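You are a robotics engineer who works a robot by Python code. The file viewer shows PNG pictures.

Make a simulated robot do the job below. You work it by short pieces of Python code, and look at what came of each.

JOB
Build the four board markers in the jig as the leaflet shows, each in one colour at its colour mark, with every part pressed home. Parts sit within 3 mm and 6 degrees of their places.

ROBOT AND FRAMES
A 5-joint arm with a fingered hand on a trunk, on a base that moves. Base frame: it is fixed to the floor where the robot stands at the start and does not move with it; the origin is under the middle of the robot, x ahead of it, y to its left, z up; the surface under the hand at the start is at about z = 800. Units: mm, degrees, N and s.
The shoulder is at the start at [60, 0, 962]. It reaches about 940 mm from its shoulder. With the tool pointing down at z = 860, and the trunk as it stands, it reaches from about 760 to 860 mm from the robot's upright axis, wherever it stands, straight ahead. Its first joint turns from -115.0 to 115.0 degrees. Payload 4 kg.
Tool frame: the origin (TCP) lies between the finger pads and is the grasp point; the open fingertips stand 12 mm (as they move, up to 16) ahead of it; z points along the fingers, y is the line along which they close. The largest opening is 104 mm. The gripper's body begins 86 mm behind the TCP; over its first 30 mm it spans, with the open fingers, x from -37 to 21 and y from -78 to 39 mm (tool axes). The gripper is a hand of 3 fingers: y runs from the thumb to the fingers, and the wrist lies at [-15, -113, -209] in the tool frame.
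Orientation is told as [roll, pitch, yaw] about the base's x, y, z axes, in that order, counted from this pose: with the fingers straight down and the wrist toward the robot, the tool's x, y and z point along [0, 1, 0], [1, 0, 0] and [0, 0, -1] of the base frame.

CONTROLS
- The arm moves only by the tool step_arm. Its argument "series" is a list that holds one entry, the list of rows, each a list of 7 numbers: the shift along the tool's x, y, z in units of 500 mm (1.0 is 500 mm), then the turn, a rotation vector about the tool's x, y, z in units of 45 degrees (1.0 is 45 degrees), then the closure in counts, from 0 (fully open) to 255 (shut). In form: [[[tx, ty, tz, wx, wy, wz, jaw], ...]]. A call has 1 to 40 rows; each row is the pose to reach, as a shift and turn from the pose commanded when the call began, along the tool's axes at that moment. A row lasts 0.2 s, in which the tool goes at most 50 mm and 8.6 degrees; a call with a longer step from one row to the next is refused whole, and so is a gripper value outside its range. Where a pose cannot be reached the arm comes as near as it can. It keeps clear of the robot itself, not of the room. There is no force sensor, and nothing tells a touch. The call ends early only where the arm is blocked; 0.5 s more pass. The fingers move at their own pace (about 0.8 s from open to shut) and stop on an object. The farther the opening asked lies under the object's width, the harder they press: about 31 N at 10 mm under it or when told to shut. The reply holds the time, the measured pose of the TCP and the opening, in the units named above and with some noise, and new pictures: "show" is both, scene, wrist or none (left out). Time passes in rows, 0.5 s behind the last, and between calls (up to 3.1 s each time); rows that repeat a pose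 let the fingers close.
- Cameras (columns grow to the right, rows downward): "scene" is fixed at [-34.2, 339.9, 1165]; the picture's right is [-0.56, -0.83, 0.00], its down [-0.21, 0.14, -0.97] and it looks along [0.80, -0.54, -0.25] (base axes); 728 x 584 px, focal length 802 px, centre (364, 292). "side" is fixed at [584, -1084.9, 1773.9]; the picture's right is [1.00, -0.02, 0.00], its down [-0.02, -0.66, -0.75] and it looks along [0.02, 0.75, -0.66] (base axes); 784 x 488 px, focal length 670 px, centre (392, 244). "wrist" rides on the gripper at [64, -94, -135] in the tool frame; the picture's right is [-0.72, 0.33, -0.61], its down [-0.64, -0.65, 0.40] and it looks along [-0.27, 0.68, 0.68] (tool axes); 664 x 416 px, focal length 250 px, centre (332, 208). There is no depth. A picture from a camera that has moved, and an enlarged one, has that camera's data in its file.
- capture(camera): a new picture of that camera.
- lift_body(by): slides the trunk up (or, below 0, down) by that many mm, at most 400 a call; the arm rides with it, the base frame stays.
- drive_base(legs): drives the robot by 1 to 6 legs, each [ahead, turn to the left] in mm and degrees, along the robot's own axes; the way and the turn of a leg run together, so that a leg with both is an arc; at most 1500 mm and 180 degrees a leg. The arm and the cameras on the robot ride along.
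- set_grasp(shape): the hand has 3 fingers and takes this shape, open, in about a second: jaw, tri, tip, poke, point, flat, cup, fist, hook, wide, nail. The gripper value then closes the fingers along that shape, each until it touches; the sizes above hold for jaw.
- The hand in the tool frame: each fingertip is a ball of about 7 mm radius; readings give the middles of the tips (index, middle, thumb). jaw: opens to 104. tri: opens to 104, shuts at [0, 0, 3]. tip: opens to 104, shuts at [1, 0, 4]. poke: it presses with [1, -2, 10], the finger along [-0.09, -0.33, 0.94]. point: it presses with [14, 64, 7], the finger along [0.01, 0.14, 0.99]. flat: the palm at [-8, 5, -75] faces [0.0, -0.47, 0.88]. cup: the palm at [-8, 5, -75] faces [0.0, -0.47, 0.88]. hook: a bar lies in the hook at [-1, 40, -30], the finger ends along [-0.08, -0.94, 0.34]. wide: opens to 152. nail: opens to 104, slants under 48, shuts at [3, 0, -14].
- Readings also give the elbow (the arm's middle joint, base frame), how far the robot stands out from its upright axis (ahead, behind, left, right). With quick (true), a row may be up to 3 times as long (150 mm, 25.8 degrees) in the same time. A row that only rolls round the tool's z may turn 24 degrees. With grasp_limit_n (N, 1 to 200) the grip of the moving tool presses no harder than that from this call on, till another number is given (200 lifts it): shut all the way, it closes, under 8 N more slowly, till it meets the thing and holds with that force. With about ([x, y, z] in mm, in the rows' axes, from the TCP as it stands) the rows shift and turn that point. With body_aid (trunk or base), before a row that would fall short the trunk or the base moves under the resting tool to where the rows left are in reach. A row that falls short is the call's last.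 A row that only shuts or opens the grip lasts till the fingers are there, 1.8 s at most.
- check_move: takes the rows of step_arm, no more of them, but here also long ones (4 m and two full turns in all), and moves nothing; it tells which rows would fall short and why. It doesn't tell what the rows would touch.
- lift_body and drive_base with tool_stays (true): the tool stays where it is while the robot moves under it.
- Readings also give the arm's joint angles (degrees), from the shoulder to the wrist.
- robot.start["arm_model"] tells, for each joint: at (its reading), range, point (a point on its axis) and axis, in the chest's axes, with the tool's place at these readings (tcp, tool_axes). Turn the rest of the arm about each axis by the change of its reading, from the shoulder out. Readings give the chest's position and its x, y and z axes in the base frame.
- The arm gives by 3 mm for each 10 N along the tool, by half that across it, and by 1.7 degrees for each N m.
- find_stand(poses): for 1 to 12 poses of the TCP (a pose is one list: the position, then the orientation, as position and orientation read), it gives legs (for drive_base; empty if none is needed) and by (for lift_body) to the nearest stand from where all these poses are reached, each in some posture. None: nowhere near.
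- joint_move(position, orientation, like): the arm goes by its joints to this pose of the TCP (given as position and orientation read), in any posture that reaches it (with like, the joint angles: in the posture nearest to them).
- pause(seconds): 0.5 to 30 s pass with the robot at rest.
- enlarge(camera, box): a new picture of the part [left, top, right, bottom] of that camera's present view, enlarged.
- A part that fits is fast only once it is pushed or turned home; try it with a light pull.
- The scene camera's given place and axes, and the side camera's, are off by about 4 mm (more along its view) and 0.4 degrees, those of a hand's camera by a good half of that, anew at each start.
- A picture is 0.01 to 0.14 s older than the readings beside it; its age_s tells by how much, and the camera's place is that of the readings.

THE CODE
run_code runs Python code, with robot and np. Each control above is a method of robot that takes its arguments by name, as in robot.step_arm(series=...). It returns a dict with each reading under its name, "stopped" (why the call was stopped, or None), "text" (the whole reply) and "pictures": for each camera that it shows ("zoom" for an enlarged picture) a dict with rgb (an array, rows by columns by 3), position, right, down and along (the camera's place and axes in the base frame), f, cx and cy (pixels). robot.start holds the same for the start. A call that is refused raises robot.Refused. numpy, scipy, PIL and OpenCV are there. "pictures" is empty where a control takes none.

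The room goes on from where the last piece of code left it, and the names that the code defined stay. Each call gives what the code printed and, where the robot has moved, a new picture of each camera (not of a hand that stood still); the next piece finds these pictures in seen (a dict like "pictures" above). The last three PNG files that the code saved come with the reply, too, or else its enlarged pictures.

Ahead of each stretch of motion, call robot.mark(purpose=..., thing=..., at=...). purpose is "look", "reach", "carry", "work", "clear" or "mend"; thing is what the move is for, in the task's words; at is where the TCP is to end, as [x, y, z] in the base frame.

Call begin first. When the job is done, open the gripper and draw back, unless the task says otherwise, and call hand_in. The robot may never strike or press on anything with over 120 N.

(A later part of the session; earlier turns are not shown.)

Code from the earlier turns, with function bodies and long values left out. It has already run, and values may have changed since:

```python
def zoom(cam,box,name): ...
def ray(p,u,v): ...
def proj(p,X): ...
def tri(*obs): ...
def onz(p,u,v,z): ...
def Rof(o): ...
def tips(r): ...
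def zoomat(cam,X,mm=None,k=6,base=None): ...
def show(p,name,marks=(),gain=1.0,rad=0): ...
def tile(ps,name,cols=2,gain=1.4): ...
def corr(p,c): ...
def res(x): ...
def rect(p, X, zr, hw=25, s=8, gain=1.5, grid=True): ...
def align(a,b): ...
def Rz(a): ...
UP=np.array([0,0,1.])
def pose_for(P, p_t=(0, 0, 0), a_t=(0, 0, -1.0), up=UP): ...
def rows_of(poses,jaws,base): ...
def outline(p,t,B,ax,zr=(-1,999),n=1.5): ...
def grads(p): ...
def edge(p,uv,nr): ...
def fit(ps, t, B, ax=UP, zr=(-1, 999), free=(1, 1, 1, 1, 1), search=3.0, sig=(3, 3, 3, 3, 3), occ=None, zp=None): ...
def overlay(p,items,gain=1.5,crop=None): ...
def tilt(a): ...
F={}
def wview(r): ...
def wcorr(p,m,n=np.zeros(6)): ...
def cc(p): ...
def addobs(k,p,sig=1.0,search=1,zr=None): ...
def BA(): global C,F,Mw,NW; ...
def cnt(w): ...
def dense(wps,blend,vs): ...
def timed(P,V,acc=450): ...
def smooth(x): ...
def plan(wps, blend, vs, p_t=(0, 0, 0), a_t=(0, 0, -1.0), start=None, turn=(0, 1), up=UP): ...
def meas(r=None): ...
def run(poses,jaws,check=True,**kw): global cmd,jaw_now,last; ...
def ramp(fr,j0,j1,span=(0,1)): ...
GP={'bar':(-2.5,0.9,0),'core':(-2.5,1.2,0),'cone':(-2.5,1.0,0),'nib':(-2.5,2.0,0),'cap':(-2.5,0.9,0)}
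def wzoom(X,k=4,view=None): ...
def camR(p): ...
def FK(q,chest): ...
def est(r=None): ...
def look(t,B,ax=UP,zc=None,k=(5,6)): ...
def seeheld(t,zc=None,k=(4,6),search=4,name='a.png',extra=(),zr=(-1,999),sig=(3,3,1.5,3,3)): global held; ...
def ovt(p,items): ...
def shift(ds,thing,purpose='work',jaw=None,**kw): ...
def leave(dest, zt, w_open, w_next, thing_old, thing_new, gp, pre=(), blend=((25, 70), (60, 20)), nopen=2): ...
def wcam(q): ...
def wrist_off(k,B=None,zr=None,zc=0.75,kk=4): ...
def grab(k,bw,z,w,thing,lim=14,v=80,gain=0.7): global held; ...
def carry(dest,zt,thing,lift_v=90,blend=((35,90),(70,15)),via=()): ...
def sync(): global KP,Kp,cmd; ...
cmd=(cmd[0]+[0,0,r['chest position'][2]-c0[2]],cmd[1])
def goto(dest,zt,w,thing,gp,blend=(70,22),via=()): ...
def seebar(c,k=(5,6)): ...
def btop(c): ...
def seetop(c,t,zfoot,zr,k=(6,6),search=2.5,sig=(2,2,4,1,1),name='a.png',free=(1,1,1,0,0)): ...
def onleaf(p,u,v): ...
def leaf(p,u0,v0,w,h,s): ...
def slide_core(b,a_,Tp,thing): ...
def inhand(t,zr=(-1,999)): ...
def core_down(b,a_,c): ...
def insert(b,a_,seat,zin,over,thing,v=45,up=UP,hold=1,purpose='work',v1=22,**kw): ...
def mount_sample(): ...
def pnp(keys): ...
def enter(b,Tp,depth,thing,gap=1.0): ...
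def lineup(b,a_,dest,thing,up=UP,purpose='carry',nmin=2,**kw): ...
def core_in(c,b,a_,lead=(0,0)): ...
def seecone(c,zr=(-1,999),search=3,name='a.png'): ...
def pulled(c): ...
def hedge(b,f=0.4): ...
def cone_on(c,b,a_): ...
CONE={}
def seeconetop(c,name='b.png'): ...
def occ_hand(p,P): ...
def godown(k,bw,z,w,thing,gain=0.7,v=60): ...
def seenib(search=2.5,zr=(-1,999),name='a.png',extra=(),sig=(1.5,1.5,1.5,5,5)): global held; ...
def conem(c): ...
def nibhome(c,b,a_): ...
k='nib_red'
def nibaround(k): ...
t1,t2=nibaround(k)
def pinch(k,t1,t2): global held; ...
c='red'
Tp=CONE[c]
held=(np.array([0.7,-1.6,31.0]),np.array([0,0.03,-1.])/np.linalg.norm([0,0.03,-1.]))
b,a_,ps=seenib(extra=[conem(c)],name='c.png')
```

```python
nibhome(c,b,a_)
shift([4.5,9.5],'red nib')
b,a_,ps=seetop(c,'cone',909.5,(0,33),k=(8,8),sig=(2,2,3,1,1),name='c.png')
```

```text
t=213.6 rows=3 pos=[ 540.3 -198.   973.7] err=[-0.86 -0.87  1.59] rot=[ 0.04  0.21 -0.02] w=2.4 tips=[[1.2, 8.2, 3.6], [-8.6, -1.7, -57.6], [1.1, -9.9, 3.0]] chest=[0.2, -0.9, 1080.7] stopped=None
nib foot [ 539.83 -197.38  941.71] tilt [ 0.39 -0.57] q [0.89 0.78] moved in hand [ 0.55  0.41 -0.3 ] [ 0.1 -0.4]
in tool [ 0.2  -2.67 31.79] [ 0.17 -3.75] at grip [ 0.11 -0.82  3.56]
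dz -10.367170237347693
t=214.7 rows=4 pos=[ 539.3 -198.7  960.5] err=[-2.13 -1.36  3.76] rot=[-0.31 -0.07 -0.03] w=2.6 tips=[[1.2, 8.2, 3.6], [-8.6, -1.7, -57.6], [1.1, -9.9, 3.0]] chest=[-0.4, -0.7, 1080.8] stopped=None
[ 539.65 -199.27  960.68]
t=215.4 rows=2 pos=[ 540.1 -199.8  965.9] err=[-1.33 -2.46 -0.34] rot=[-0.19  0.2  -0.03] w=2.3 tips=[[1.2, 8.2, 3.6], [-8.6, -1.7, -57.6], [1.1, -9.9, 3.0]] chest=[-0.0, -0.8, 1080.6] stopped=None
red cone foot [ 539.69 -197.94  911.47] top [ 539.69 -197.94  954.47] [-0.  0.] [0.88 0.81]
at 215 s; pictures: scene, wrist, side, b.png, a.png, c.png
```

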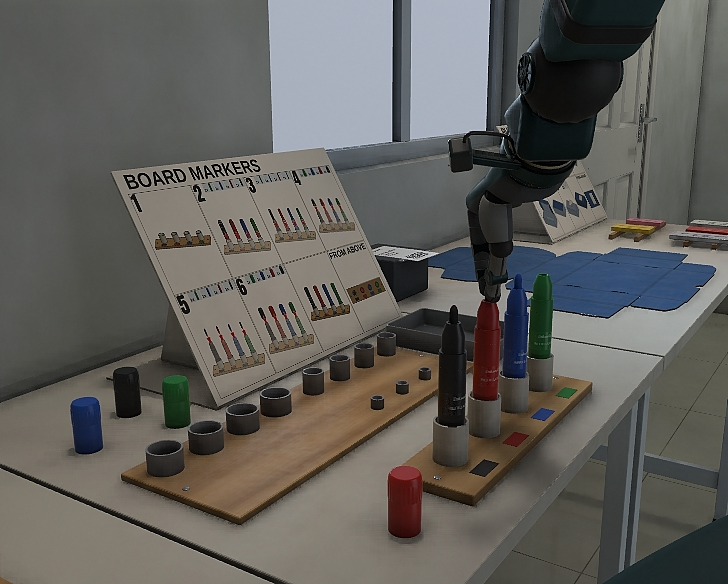

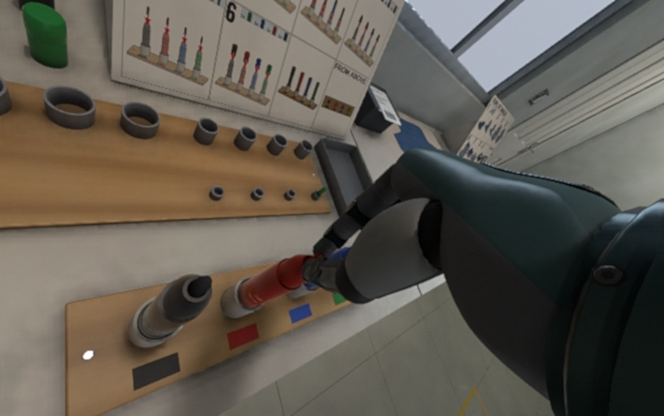

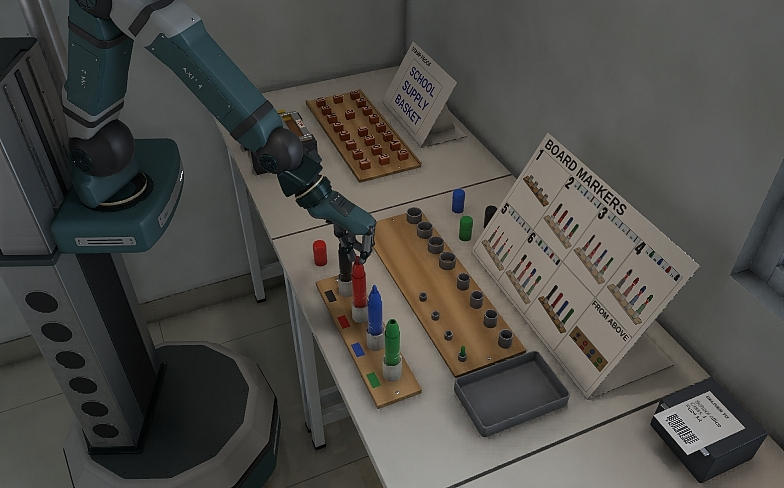

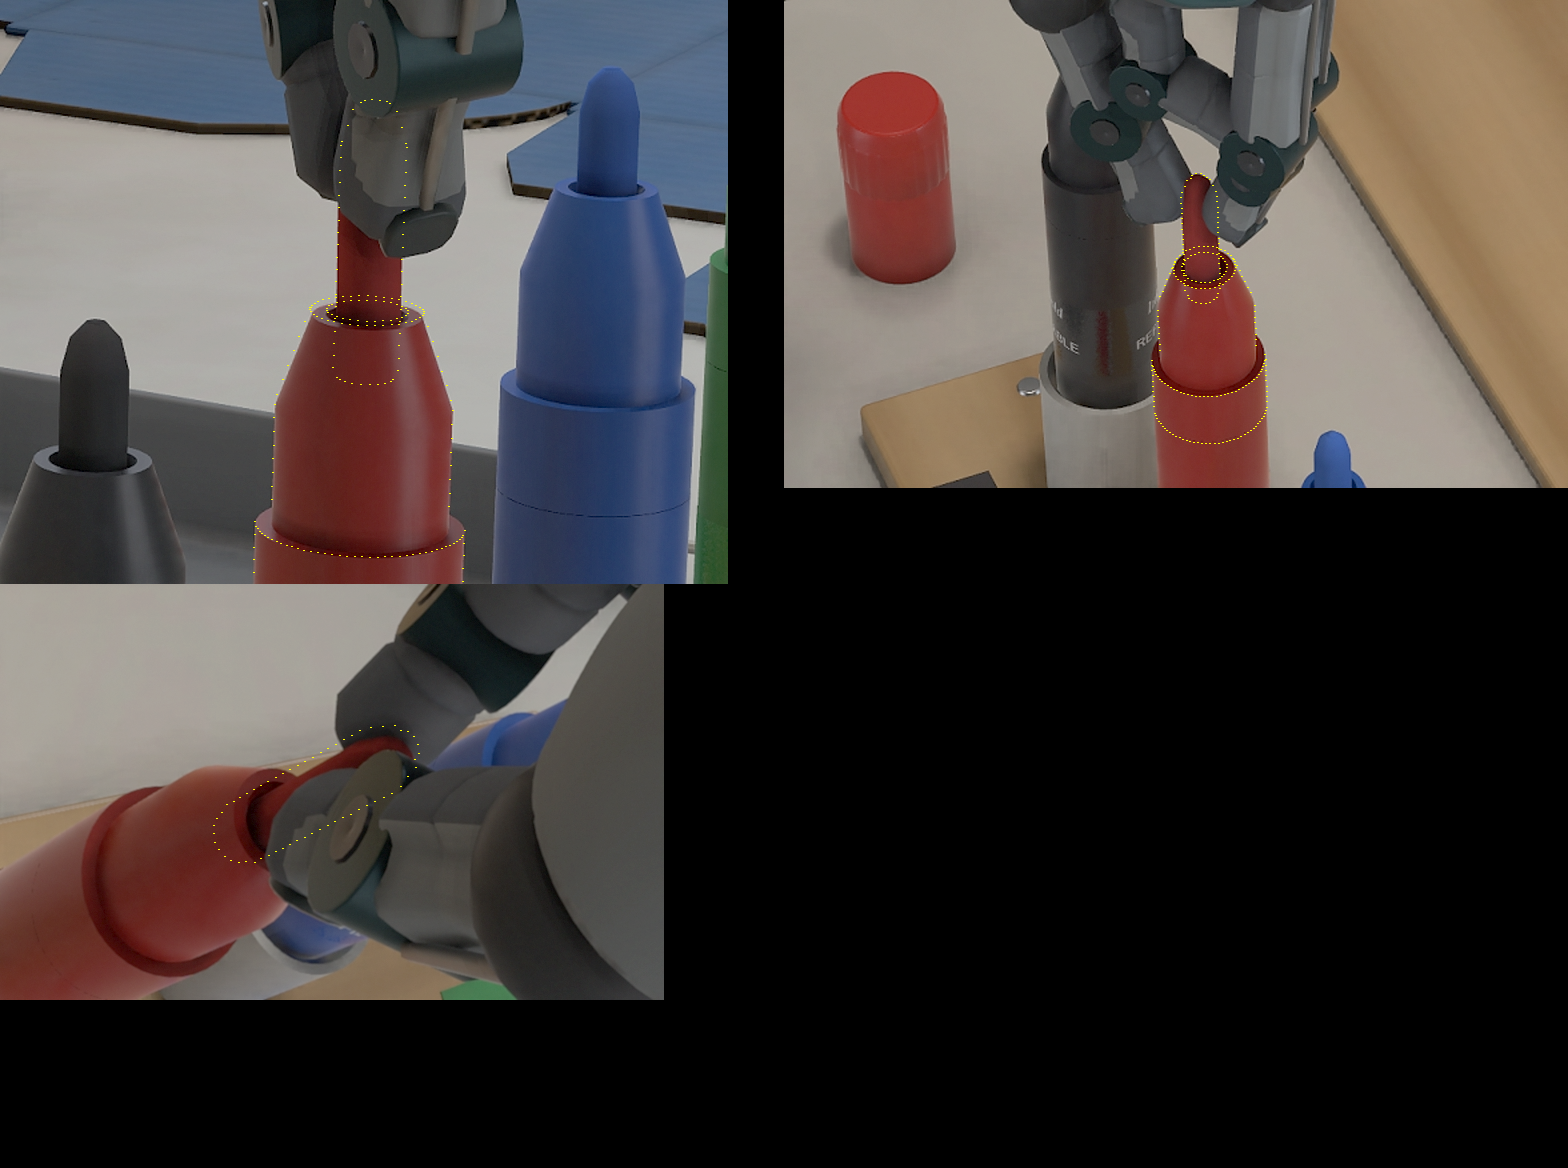

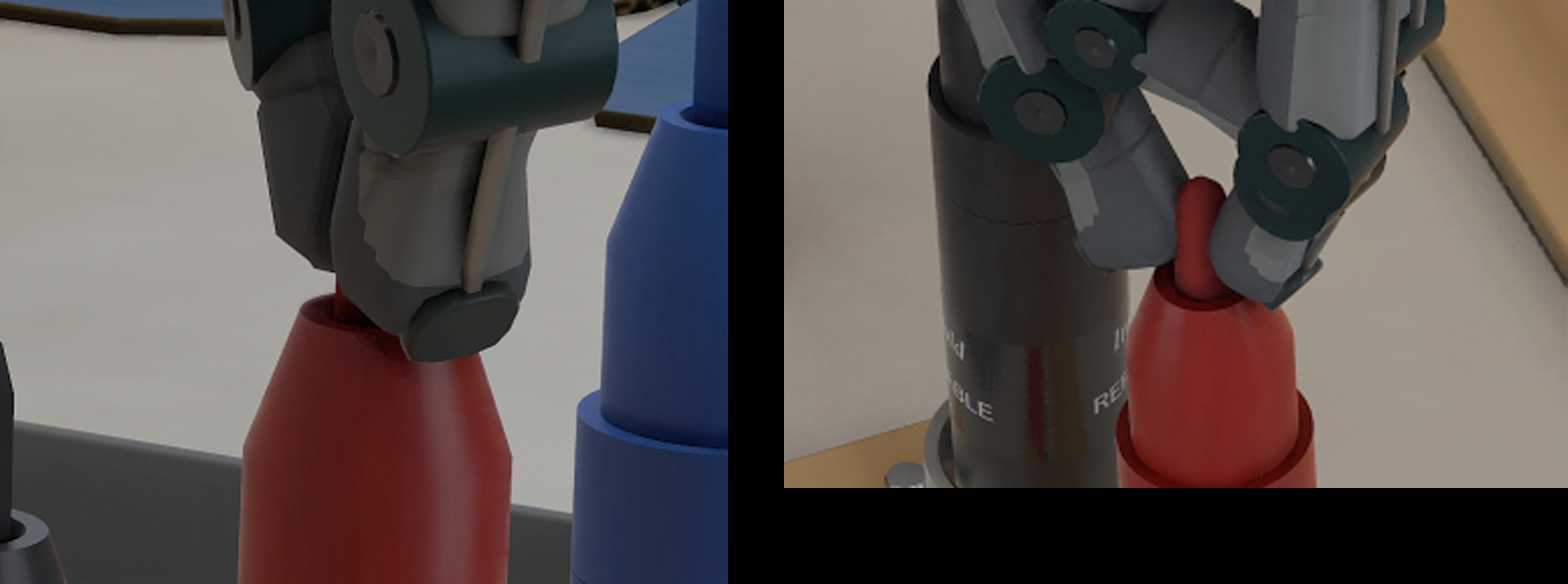

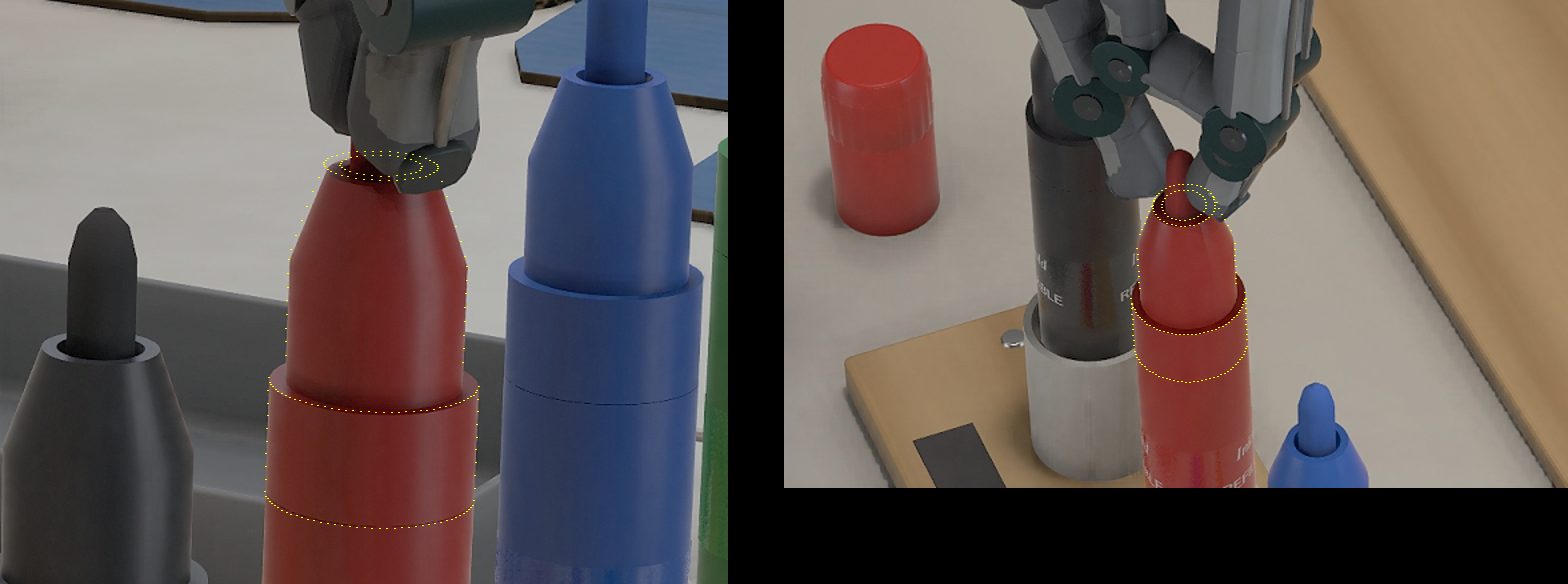

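```python
k='nib_green'
leave([F[k][0],F[k][1],840.3],997,22,23,'red nib','green nib',GP['nib'],pre=(-4.5,),blend=((16,45),(70,80)))
t1,t2=nibaround(k)
seeconetop('red');seetop('red','nib',930,(21,999),k=(10,12),sig=(2,2,3,2,2),free=(1,1,1,1,1),name='b.png');seeconetop('green');
```

```text
t=217.1 rows=2 pos=[ 540.7 -198.7  964. ] err=[-0.73 -1.36  2.26] rot=[-0.1   0.16 -0.02] w=21.8 tips=[[-0.2, 19.0, 4.5], [-9.1, -4.0, -49.8], [0.5, -19.9, 2.1]] chest=[0.1, -0.9, 1080.7] stopped=None
t=220.3 rows=14 pos=[ 725.7 -302.1  841.5] err=[-1.47  0.66  1.2 ] rot=[ 0.09 -0.04 -0.11] w=21.7 tips=[[-0.2, 19.0, 4.5], [-8.9, -3.9, -46.5], [0.5, -19.9, 2.1]] chest=[0.1, -0.9, 1080.7] stopped=None
sync [-1.5   0.27  0.43  0.07 -0.04 -0.09] -> [-0.32  0.04  0.09  0.01 -0.   -0.01]
[ 0.57  3.31 -0.94] [-0.6  -3.94] [0.53 0.88]
nib at grip in tool [0.39 1.17 5.56]
wrist sees nib_green off [-1.63 -0.12 -0.  ] [0.92] in tool [-0.41 -0.24 -0.  ] mount [  63.79  -95.04 -135.78] [  64.22  -95.02 -136.38]
red cone top [ 541.37 -198.8   949.71] [0.67 0.71]
red nib foot [ 541.42 -198.84  930.55] top [ 541.36 -198.79  966.15] [-0.1   0.09] [1.   0.92]
green cone top [ 598.43 -337.23  949.47] [0.61 0.78]
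at 220 s; pictures: scene, wrist, side, a.png, b.png
```

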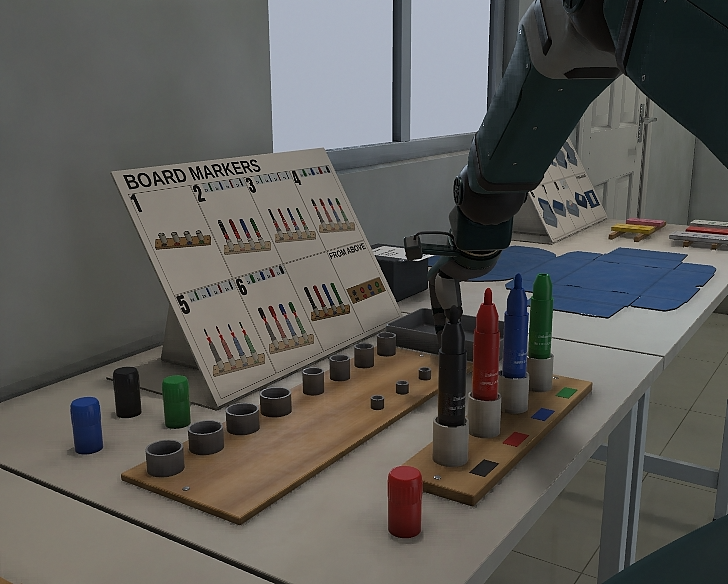

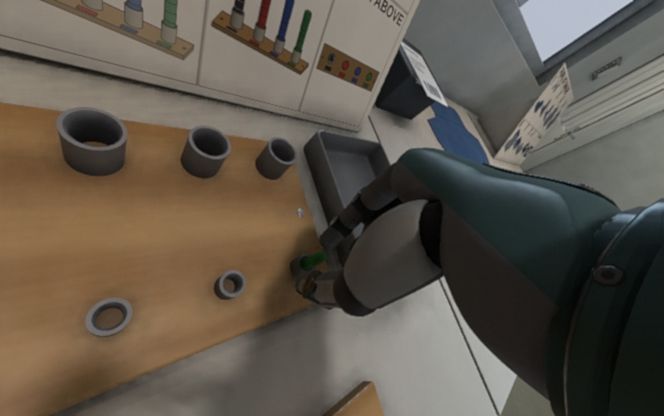

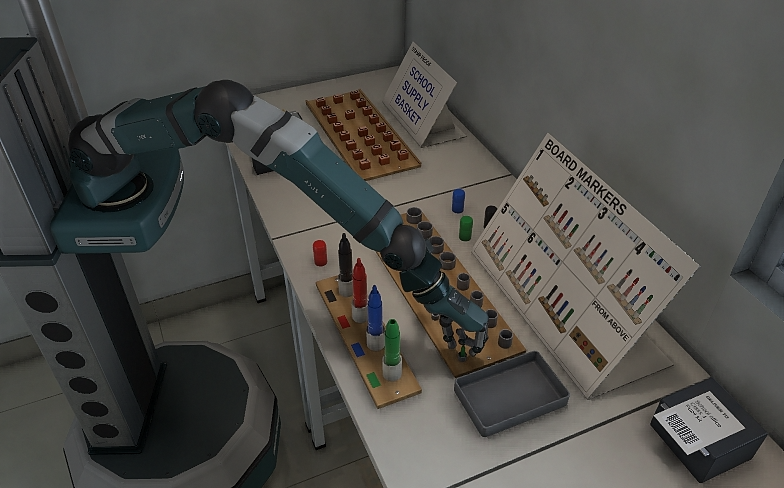

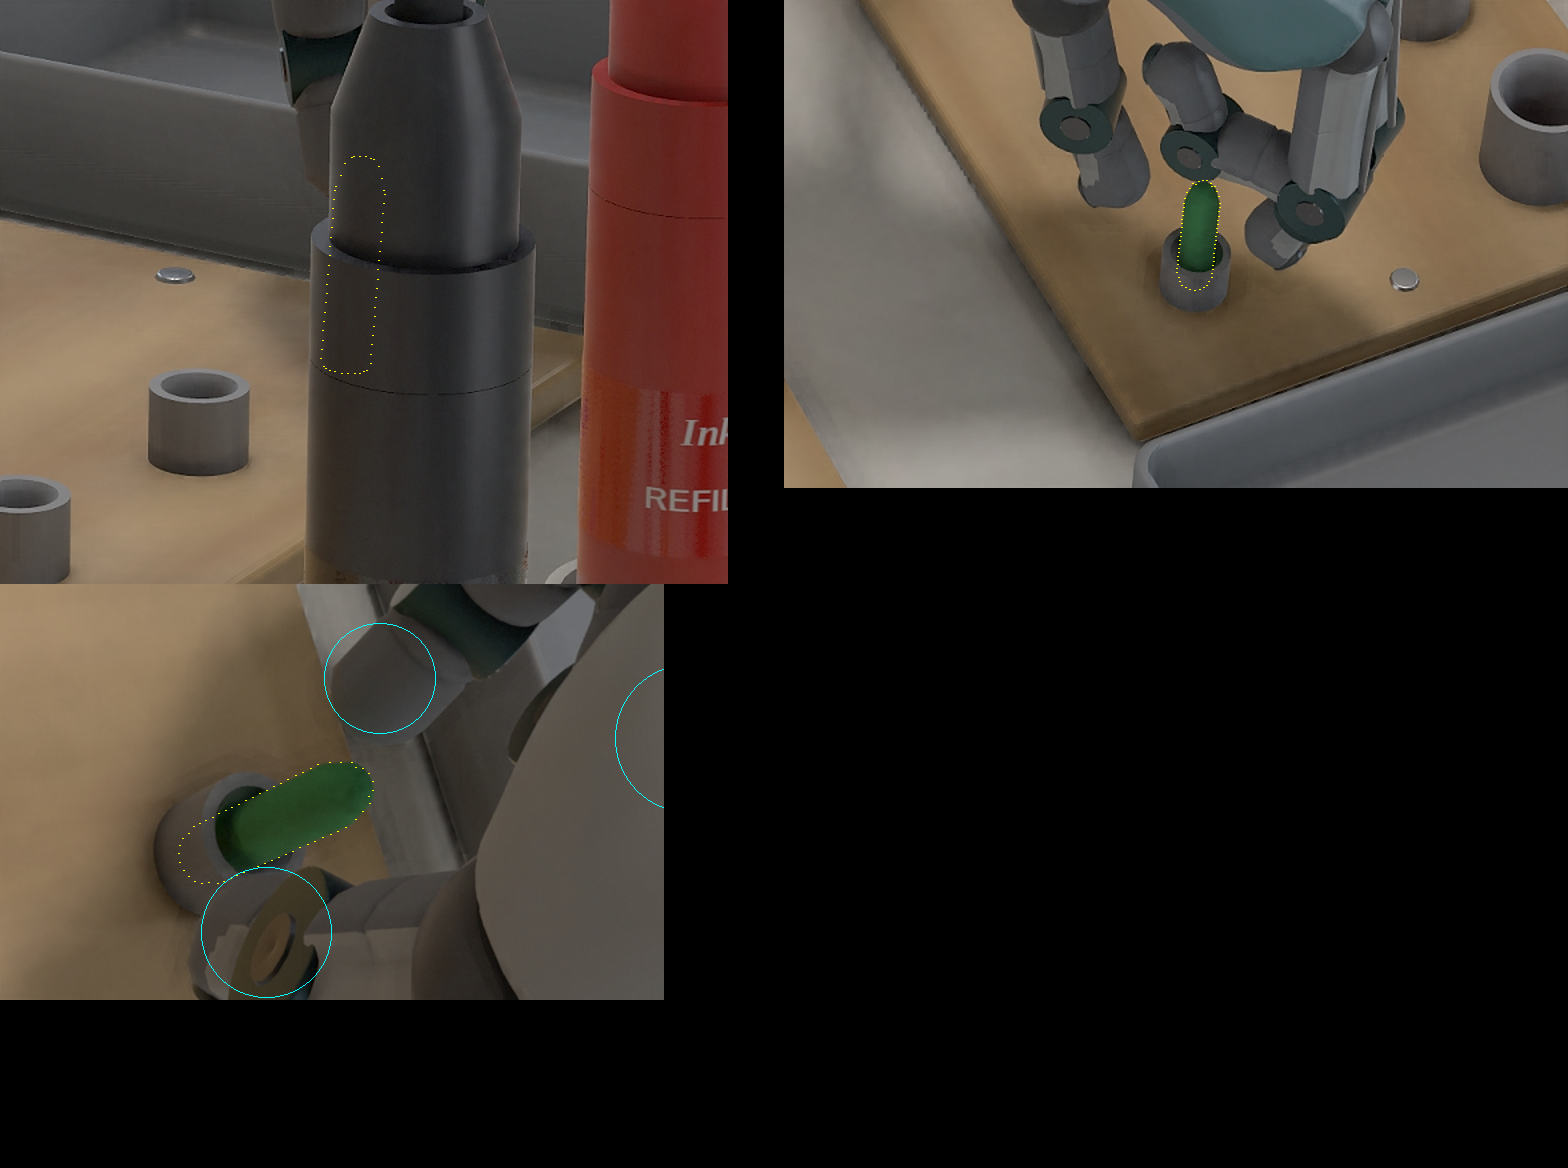

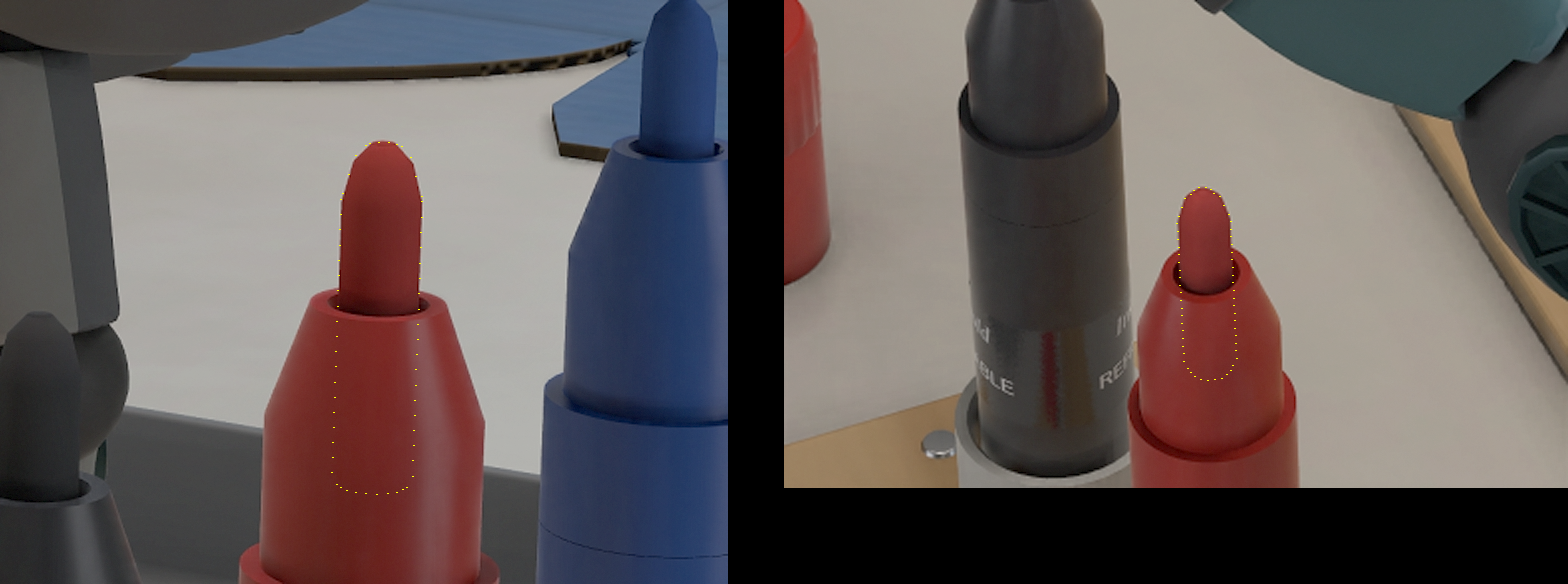

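```python
th='green nib';p_,R_=est()
dx=0.5*(t1[0]+t2[0]+0.7);dy=0.5*(t1[1]+t2[1]+1.4);dz=4.2-t1[2]+0.3*(p_[2]-cmd[0][2]);print(dx,dy,dz)
P=(cmd[0]+R_@[dx,dy,0]+[0,0,dz],cmd[1]);robot.mark(purpose='reach',thing=th,at=[float(x) for x in P[0]])
run([P,P],[cnt(17),cnt(1)],grasp_limit_n=8)
p_,R_=est();held=(R_.T@(F[k]-p_),R_.T@UP);print('held',held)
ps=look('nib',F[k],UP,14,(8,8));w=wcam(zoomat('wrist',F[k]+UP*18,k=6,base=mount_sample()))
tile([overlay(ps[1],[('nib',F[k],UP)]),overlay(w,[('nib',F[k],UP)])],'a.png',2,1)
```

```text
0.3357689219515693 1.162262717535757 -1.2562871771042703
t=222.0 rows=2 pos=[ 727.8 -302.3  840.4] err=[-0.25  0.63  1.27] rot=[ 0.08 -0.04 -0.09] w=3.5 tips=[[0.8, 6.6, 4.9], [-9.0, -3.6, -52.6], [0.5, -10.0, 2.5]] chest=[0.2, -0.9, 1080.7] stopped=None
held (array([-0.72, -0.76, 31.85]), array([ 0.,  0., -1.]))
at 222 s; pictures: scene, wrist, side, a.png
```

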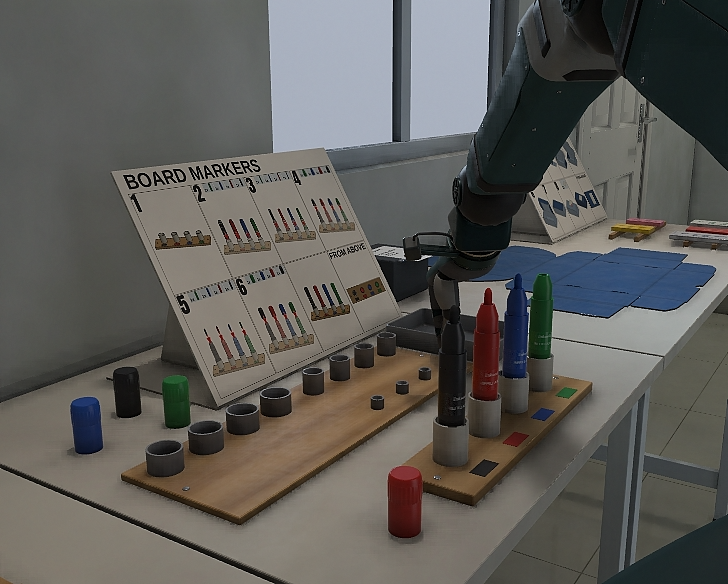

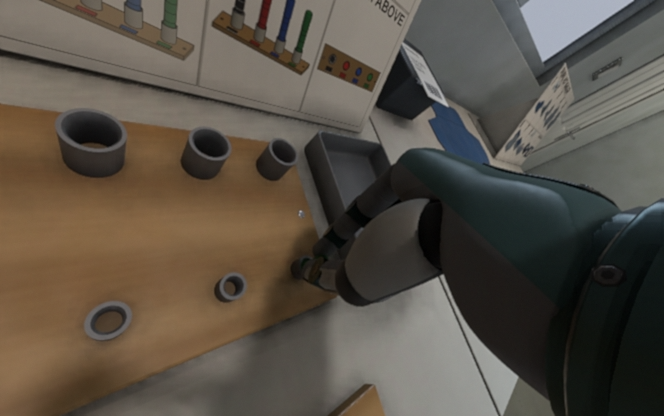

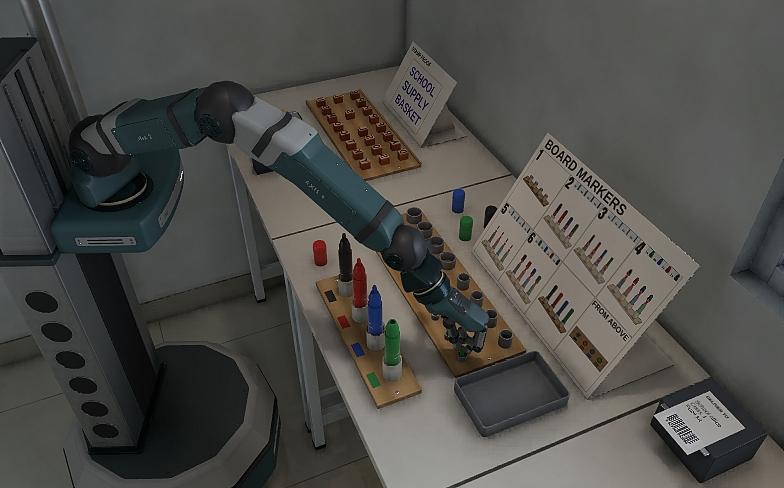

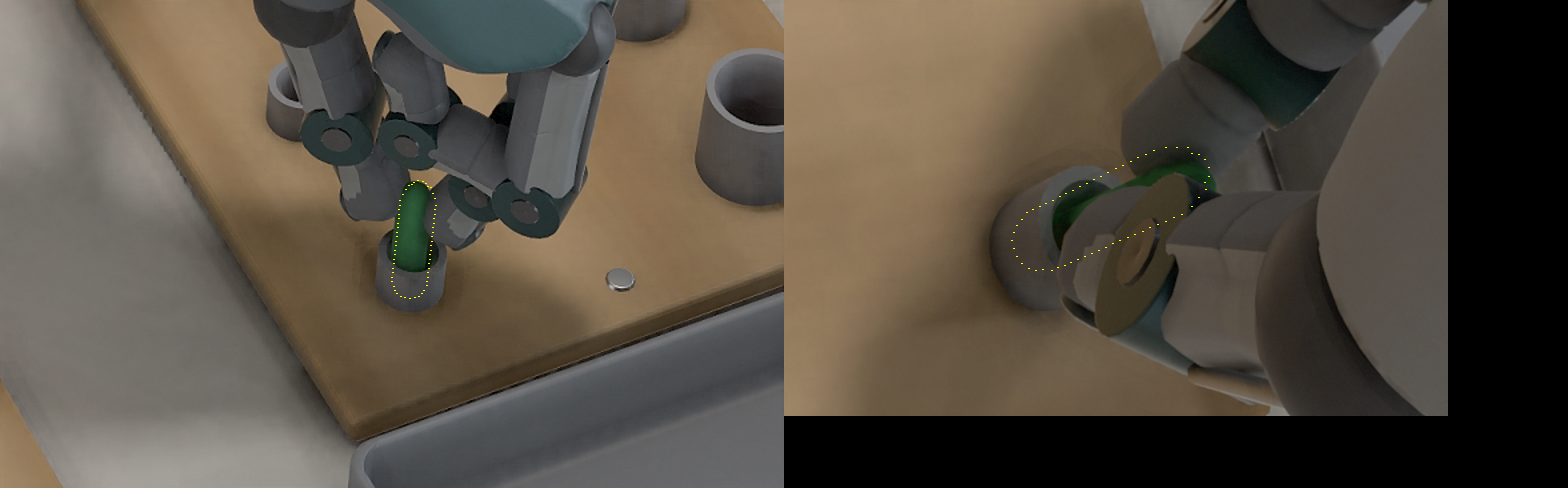

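```python
c='green';Tp=CONE[c]
held=(np.array([-0.7,-2.0,31.5]),np.array([0,0.04,-1.])/np.linalg.norm([0,0.04,-1.]))
carry(CONE[c]+[0,0,5.0],974,'green nib',lift_v=160,blend=((100,60),(45,13)))
b,a_,ps=seenib(extra=[conem(c)]);print('off',b-Tp)
```

```text
t=224.7 rows=11 pos=[ 599.  -336.9  986.8] err=[-0.43  0.15  0.78] rot=[ 0.16 -0.12 -0.23] w=2.8 tips=[[0.8, 6.6, 4.9], [-7.8, -1.4, -58.5], [0.1, -10.2, 2.9]] chest=[0.1, -0.8, 1080.7] stopped=None
sync [-0.31 -0.39  0.85  0.1  -0.14 -0.21] -> [-0.1  -0.08  0.17  0.01 -0.01 -0.02]
nib foot [ 597.75 -337.54  956.07] tilt [-0.32 -1.55] q [0.97 0.94] moved in hand [-0.45  0.02  0.76] [-0.18 -1.45]
in tool [-0.92 -2.35 30.73] [ 1.31 -2.95] at grip [-1.55 -0.95  3.54]
off [-0.68 -0.31  6.6 ]
at 225 s; pictures: scene, wrist, side, a.png
```

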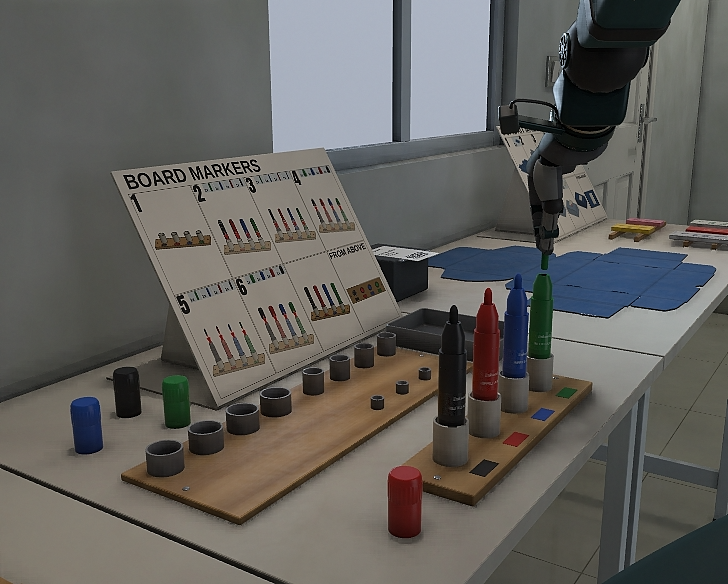

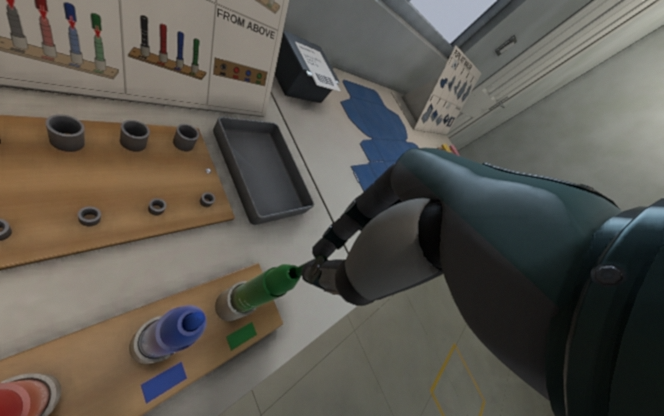

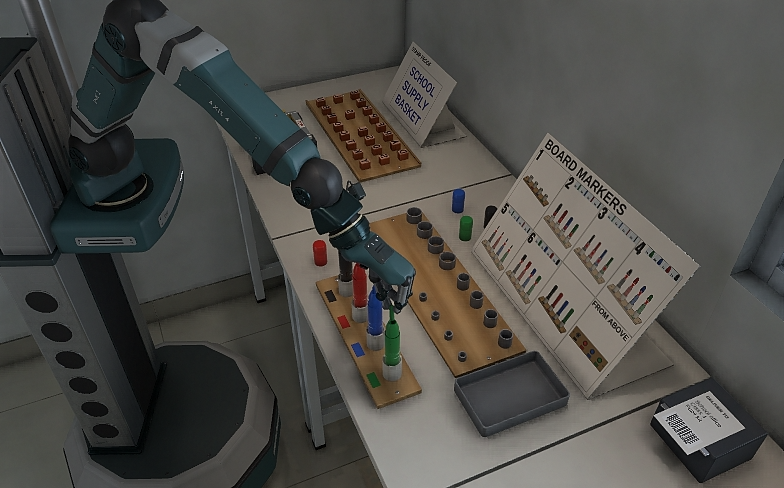

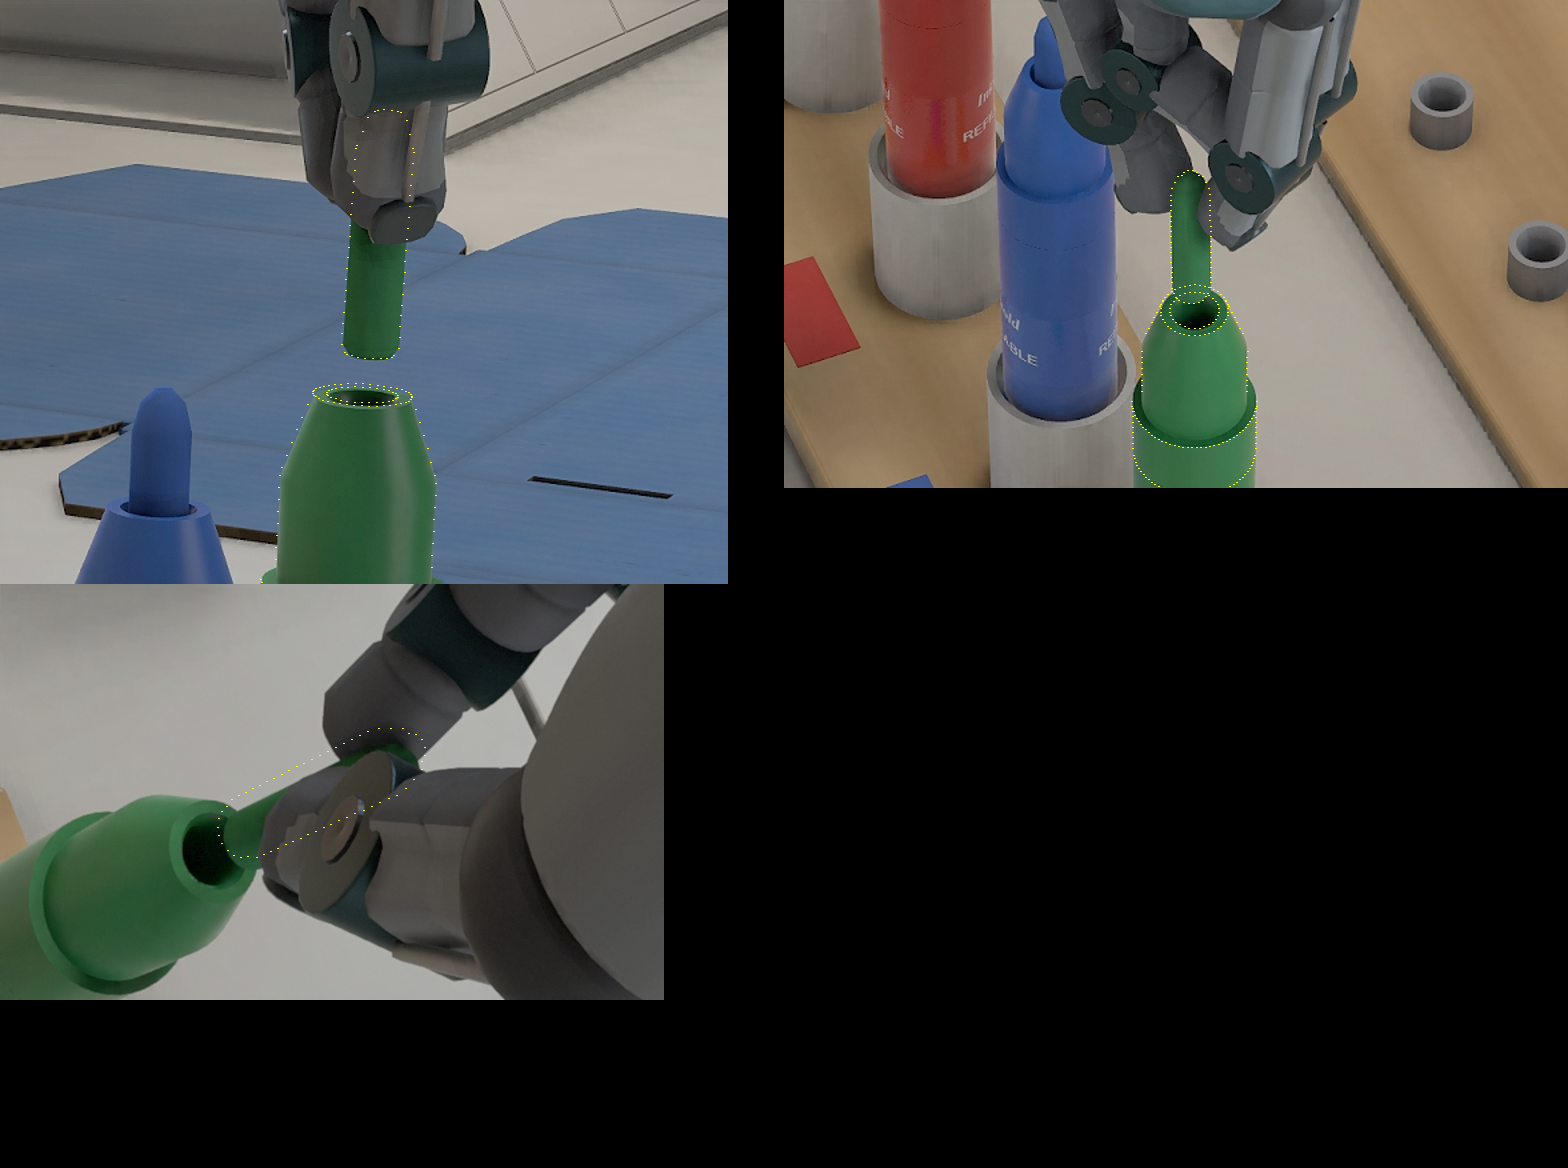

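```python
nibhome(c,b,a_)
```

```text
t=225.8 rows=4 pos=[ 599.5 -337.8  971.4] err=[-0.59 -1.8  -0.2 ] rot=[ 0.04 -0.04 -0.19] w=2.0 tips=[[0.9, 8.4, 3.6], [-7.8, -1.4, -58.5], [1.7, -10.7, 3.4]] chest=[0.2, -0.9, 1080.7] stopped=None
nib foot [ 598.21 -337.95  939.98] tilt [ 1.66 -1.15] q [1.   0.96] moved in hand [ 0.1   0.73 -0.11] [ 1.52 -1.18]
in tool [-0.25 -2.66 30.81] [ 1.52 -4.87] at grip [-0.97 -0.35  3.61]
dz -9.745235495865927
t=226.9 rows=4 pos=[ 599.8 -336.6  959.7] err=[-0.38 -0.89  2.85] rot=[-0.01 -0.13 -0.09] w=2.0 tips=[[0.8, 7.4, 3.6], [-7.8, -1.4, -58.5], [1.7, -10.7, 3.4]] chest=[-0.4, -0.6, 1080.8] stopped=None
[ 600.19 -337.35  960.4 ]
at 227 s; pictures: scene, wrist, side, b.png, a.png
```

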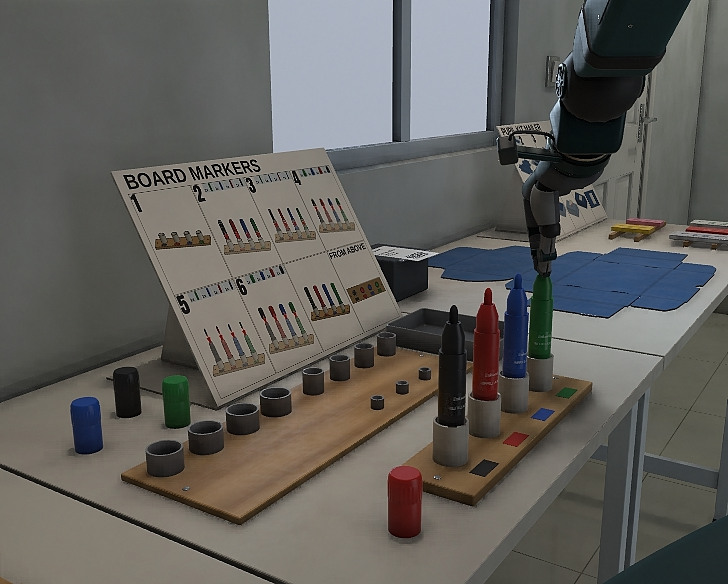

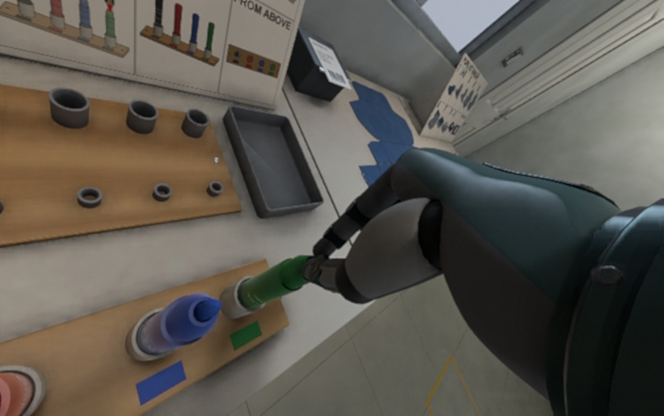

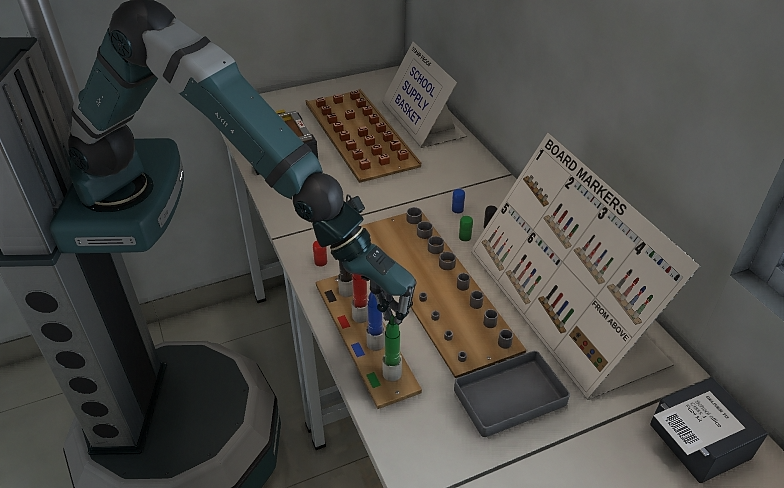

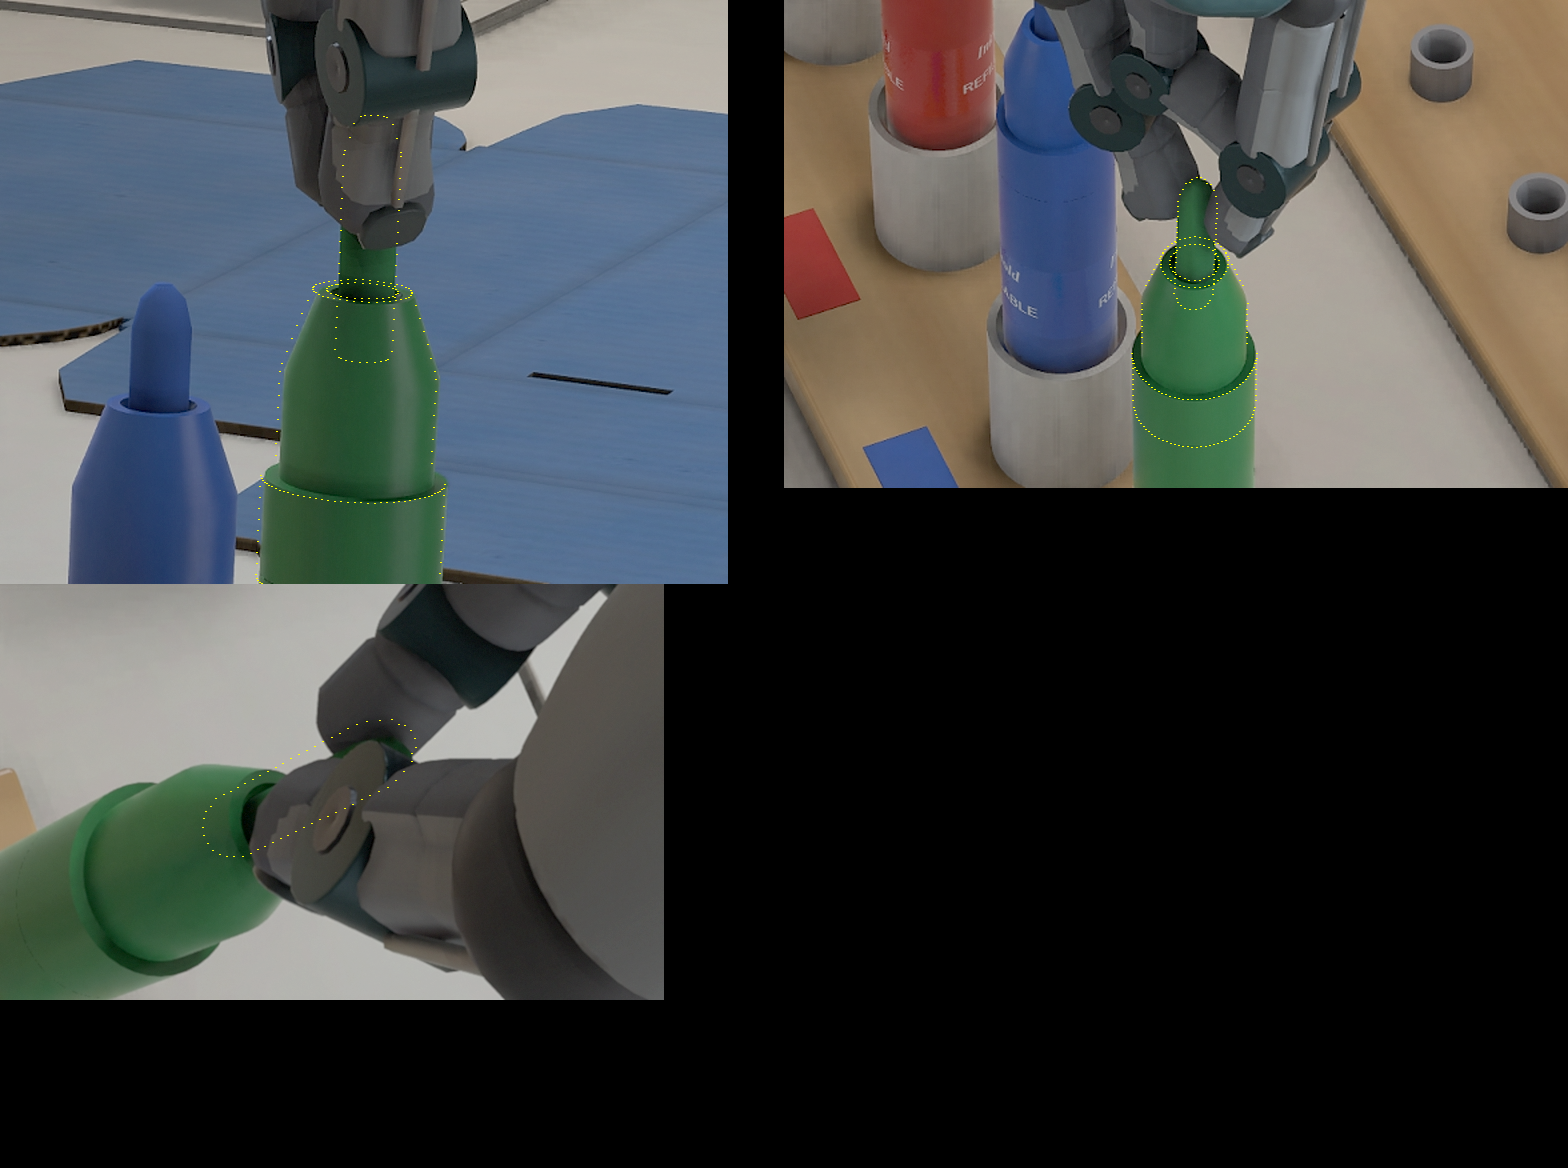

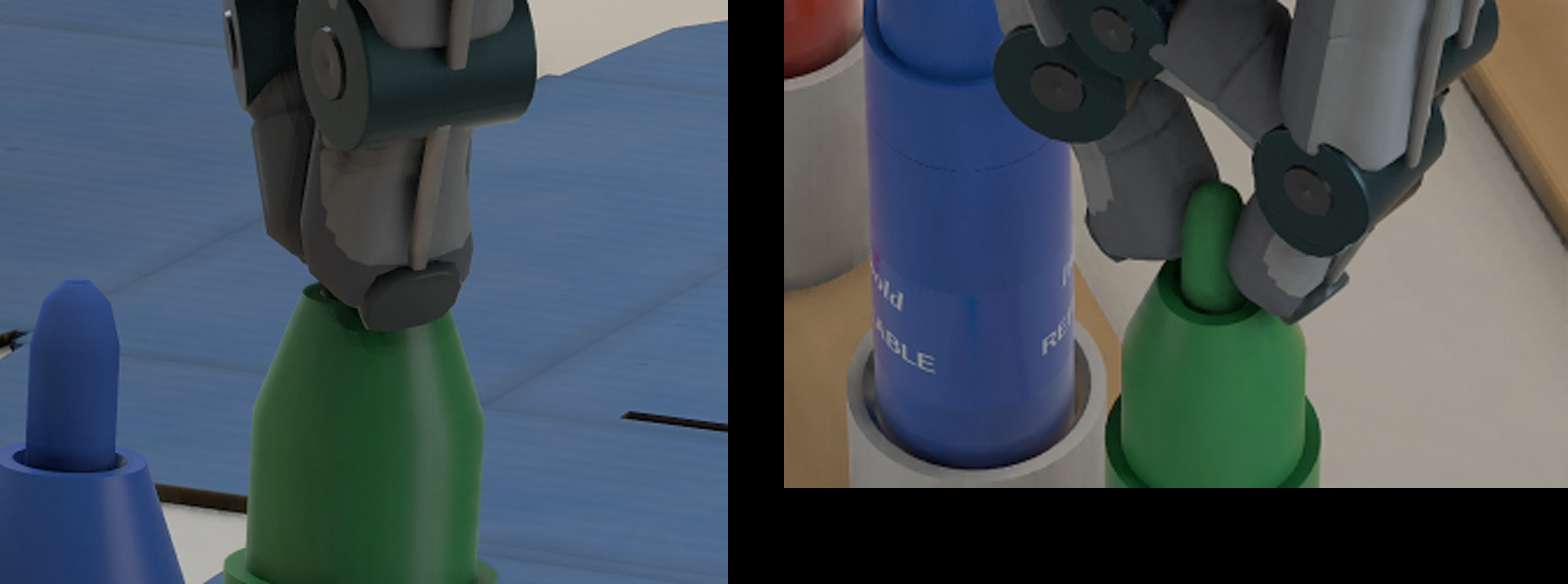

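```python
shift([4.0,8.5],'green nib')
b,a_,ps=seetop(c,'cone',909.5,(0,33),k=(8,8),sig=(2,2,3,1,1),name='c.png')
```

```text
t=227.6 rows=2 pos=[ 601.  -336.6  964.7] err=[ 0.82 -0.89 -0.65] rot=[0.06 0.18 0.  ] w=2.2 tips=[[0.8, 7.4, 3.6], [-7.8, -1.4, -58.5], [1.7, -10.7, 3.4]] chest=[0.2, -0.9, 1080.5] stopped=None
green cone foot [ 599.75 -337.56  909.48] top [ 599.75 -337.56  952.48] [ 0. -0.] [0.81 0.82]
at 228 s; pictures: scene, wrist, side, c.png
```

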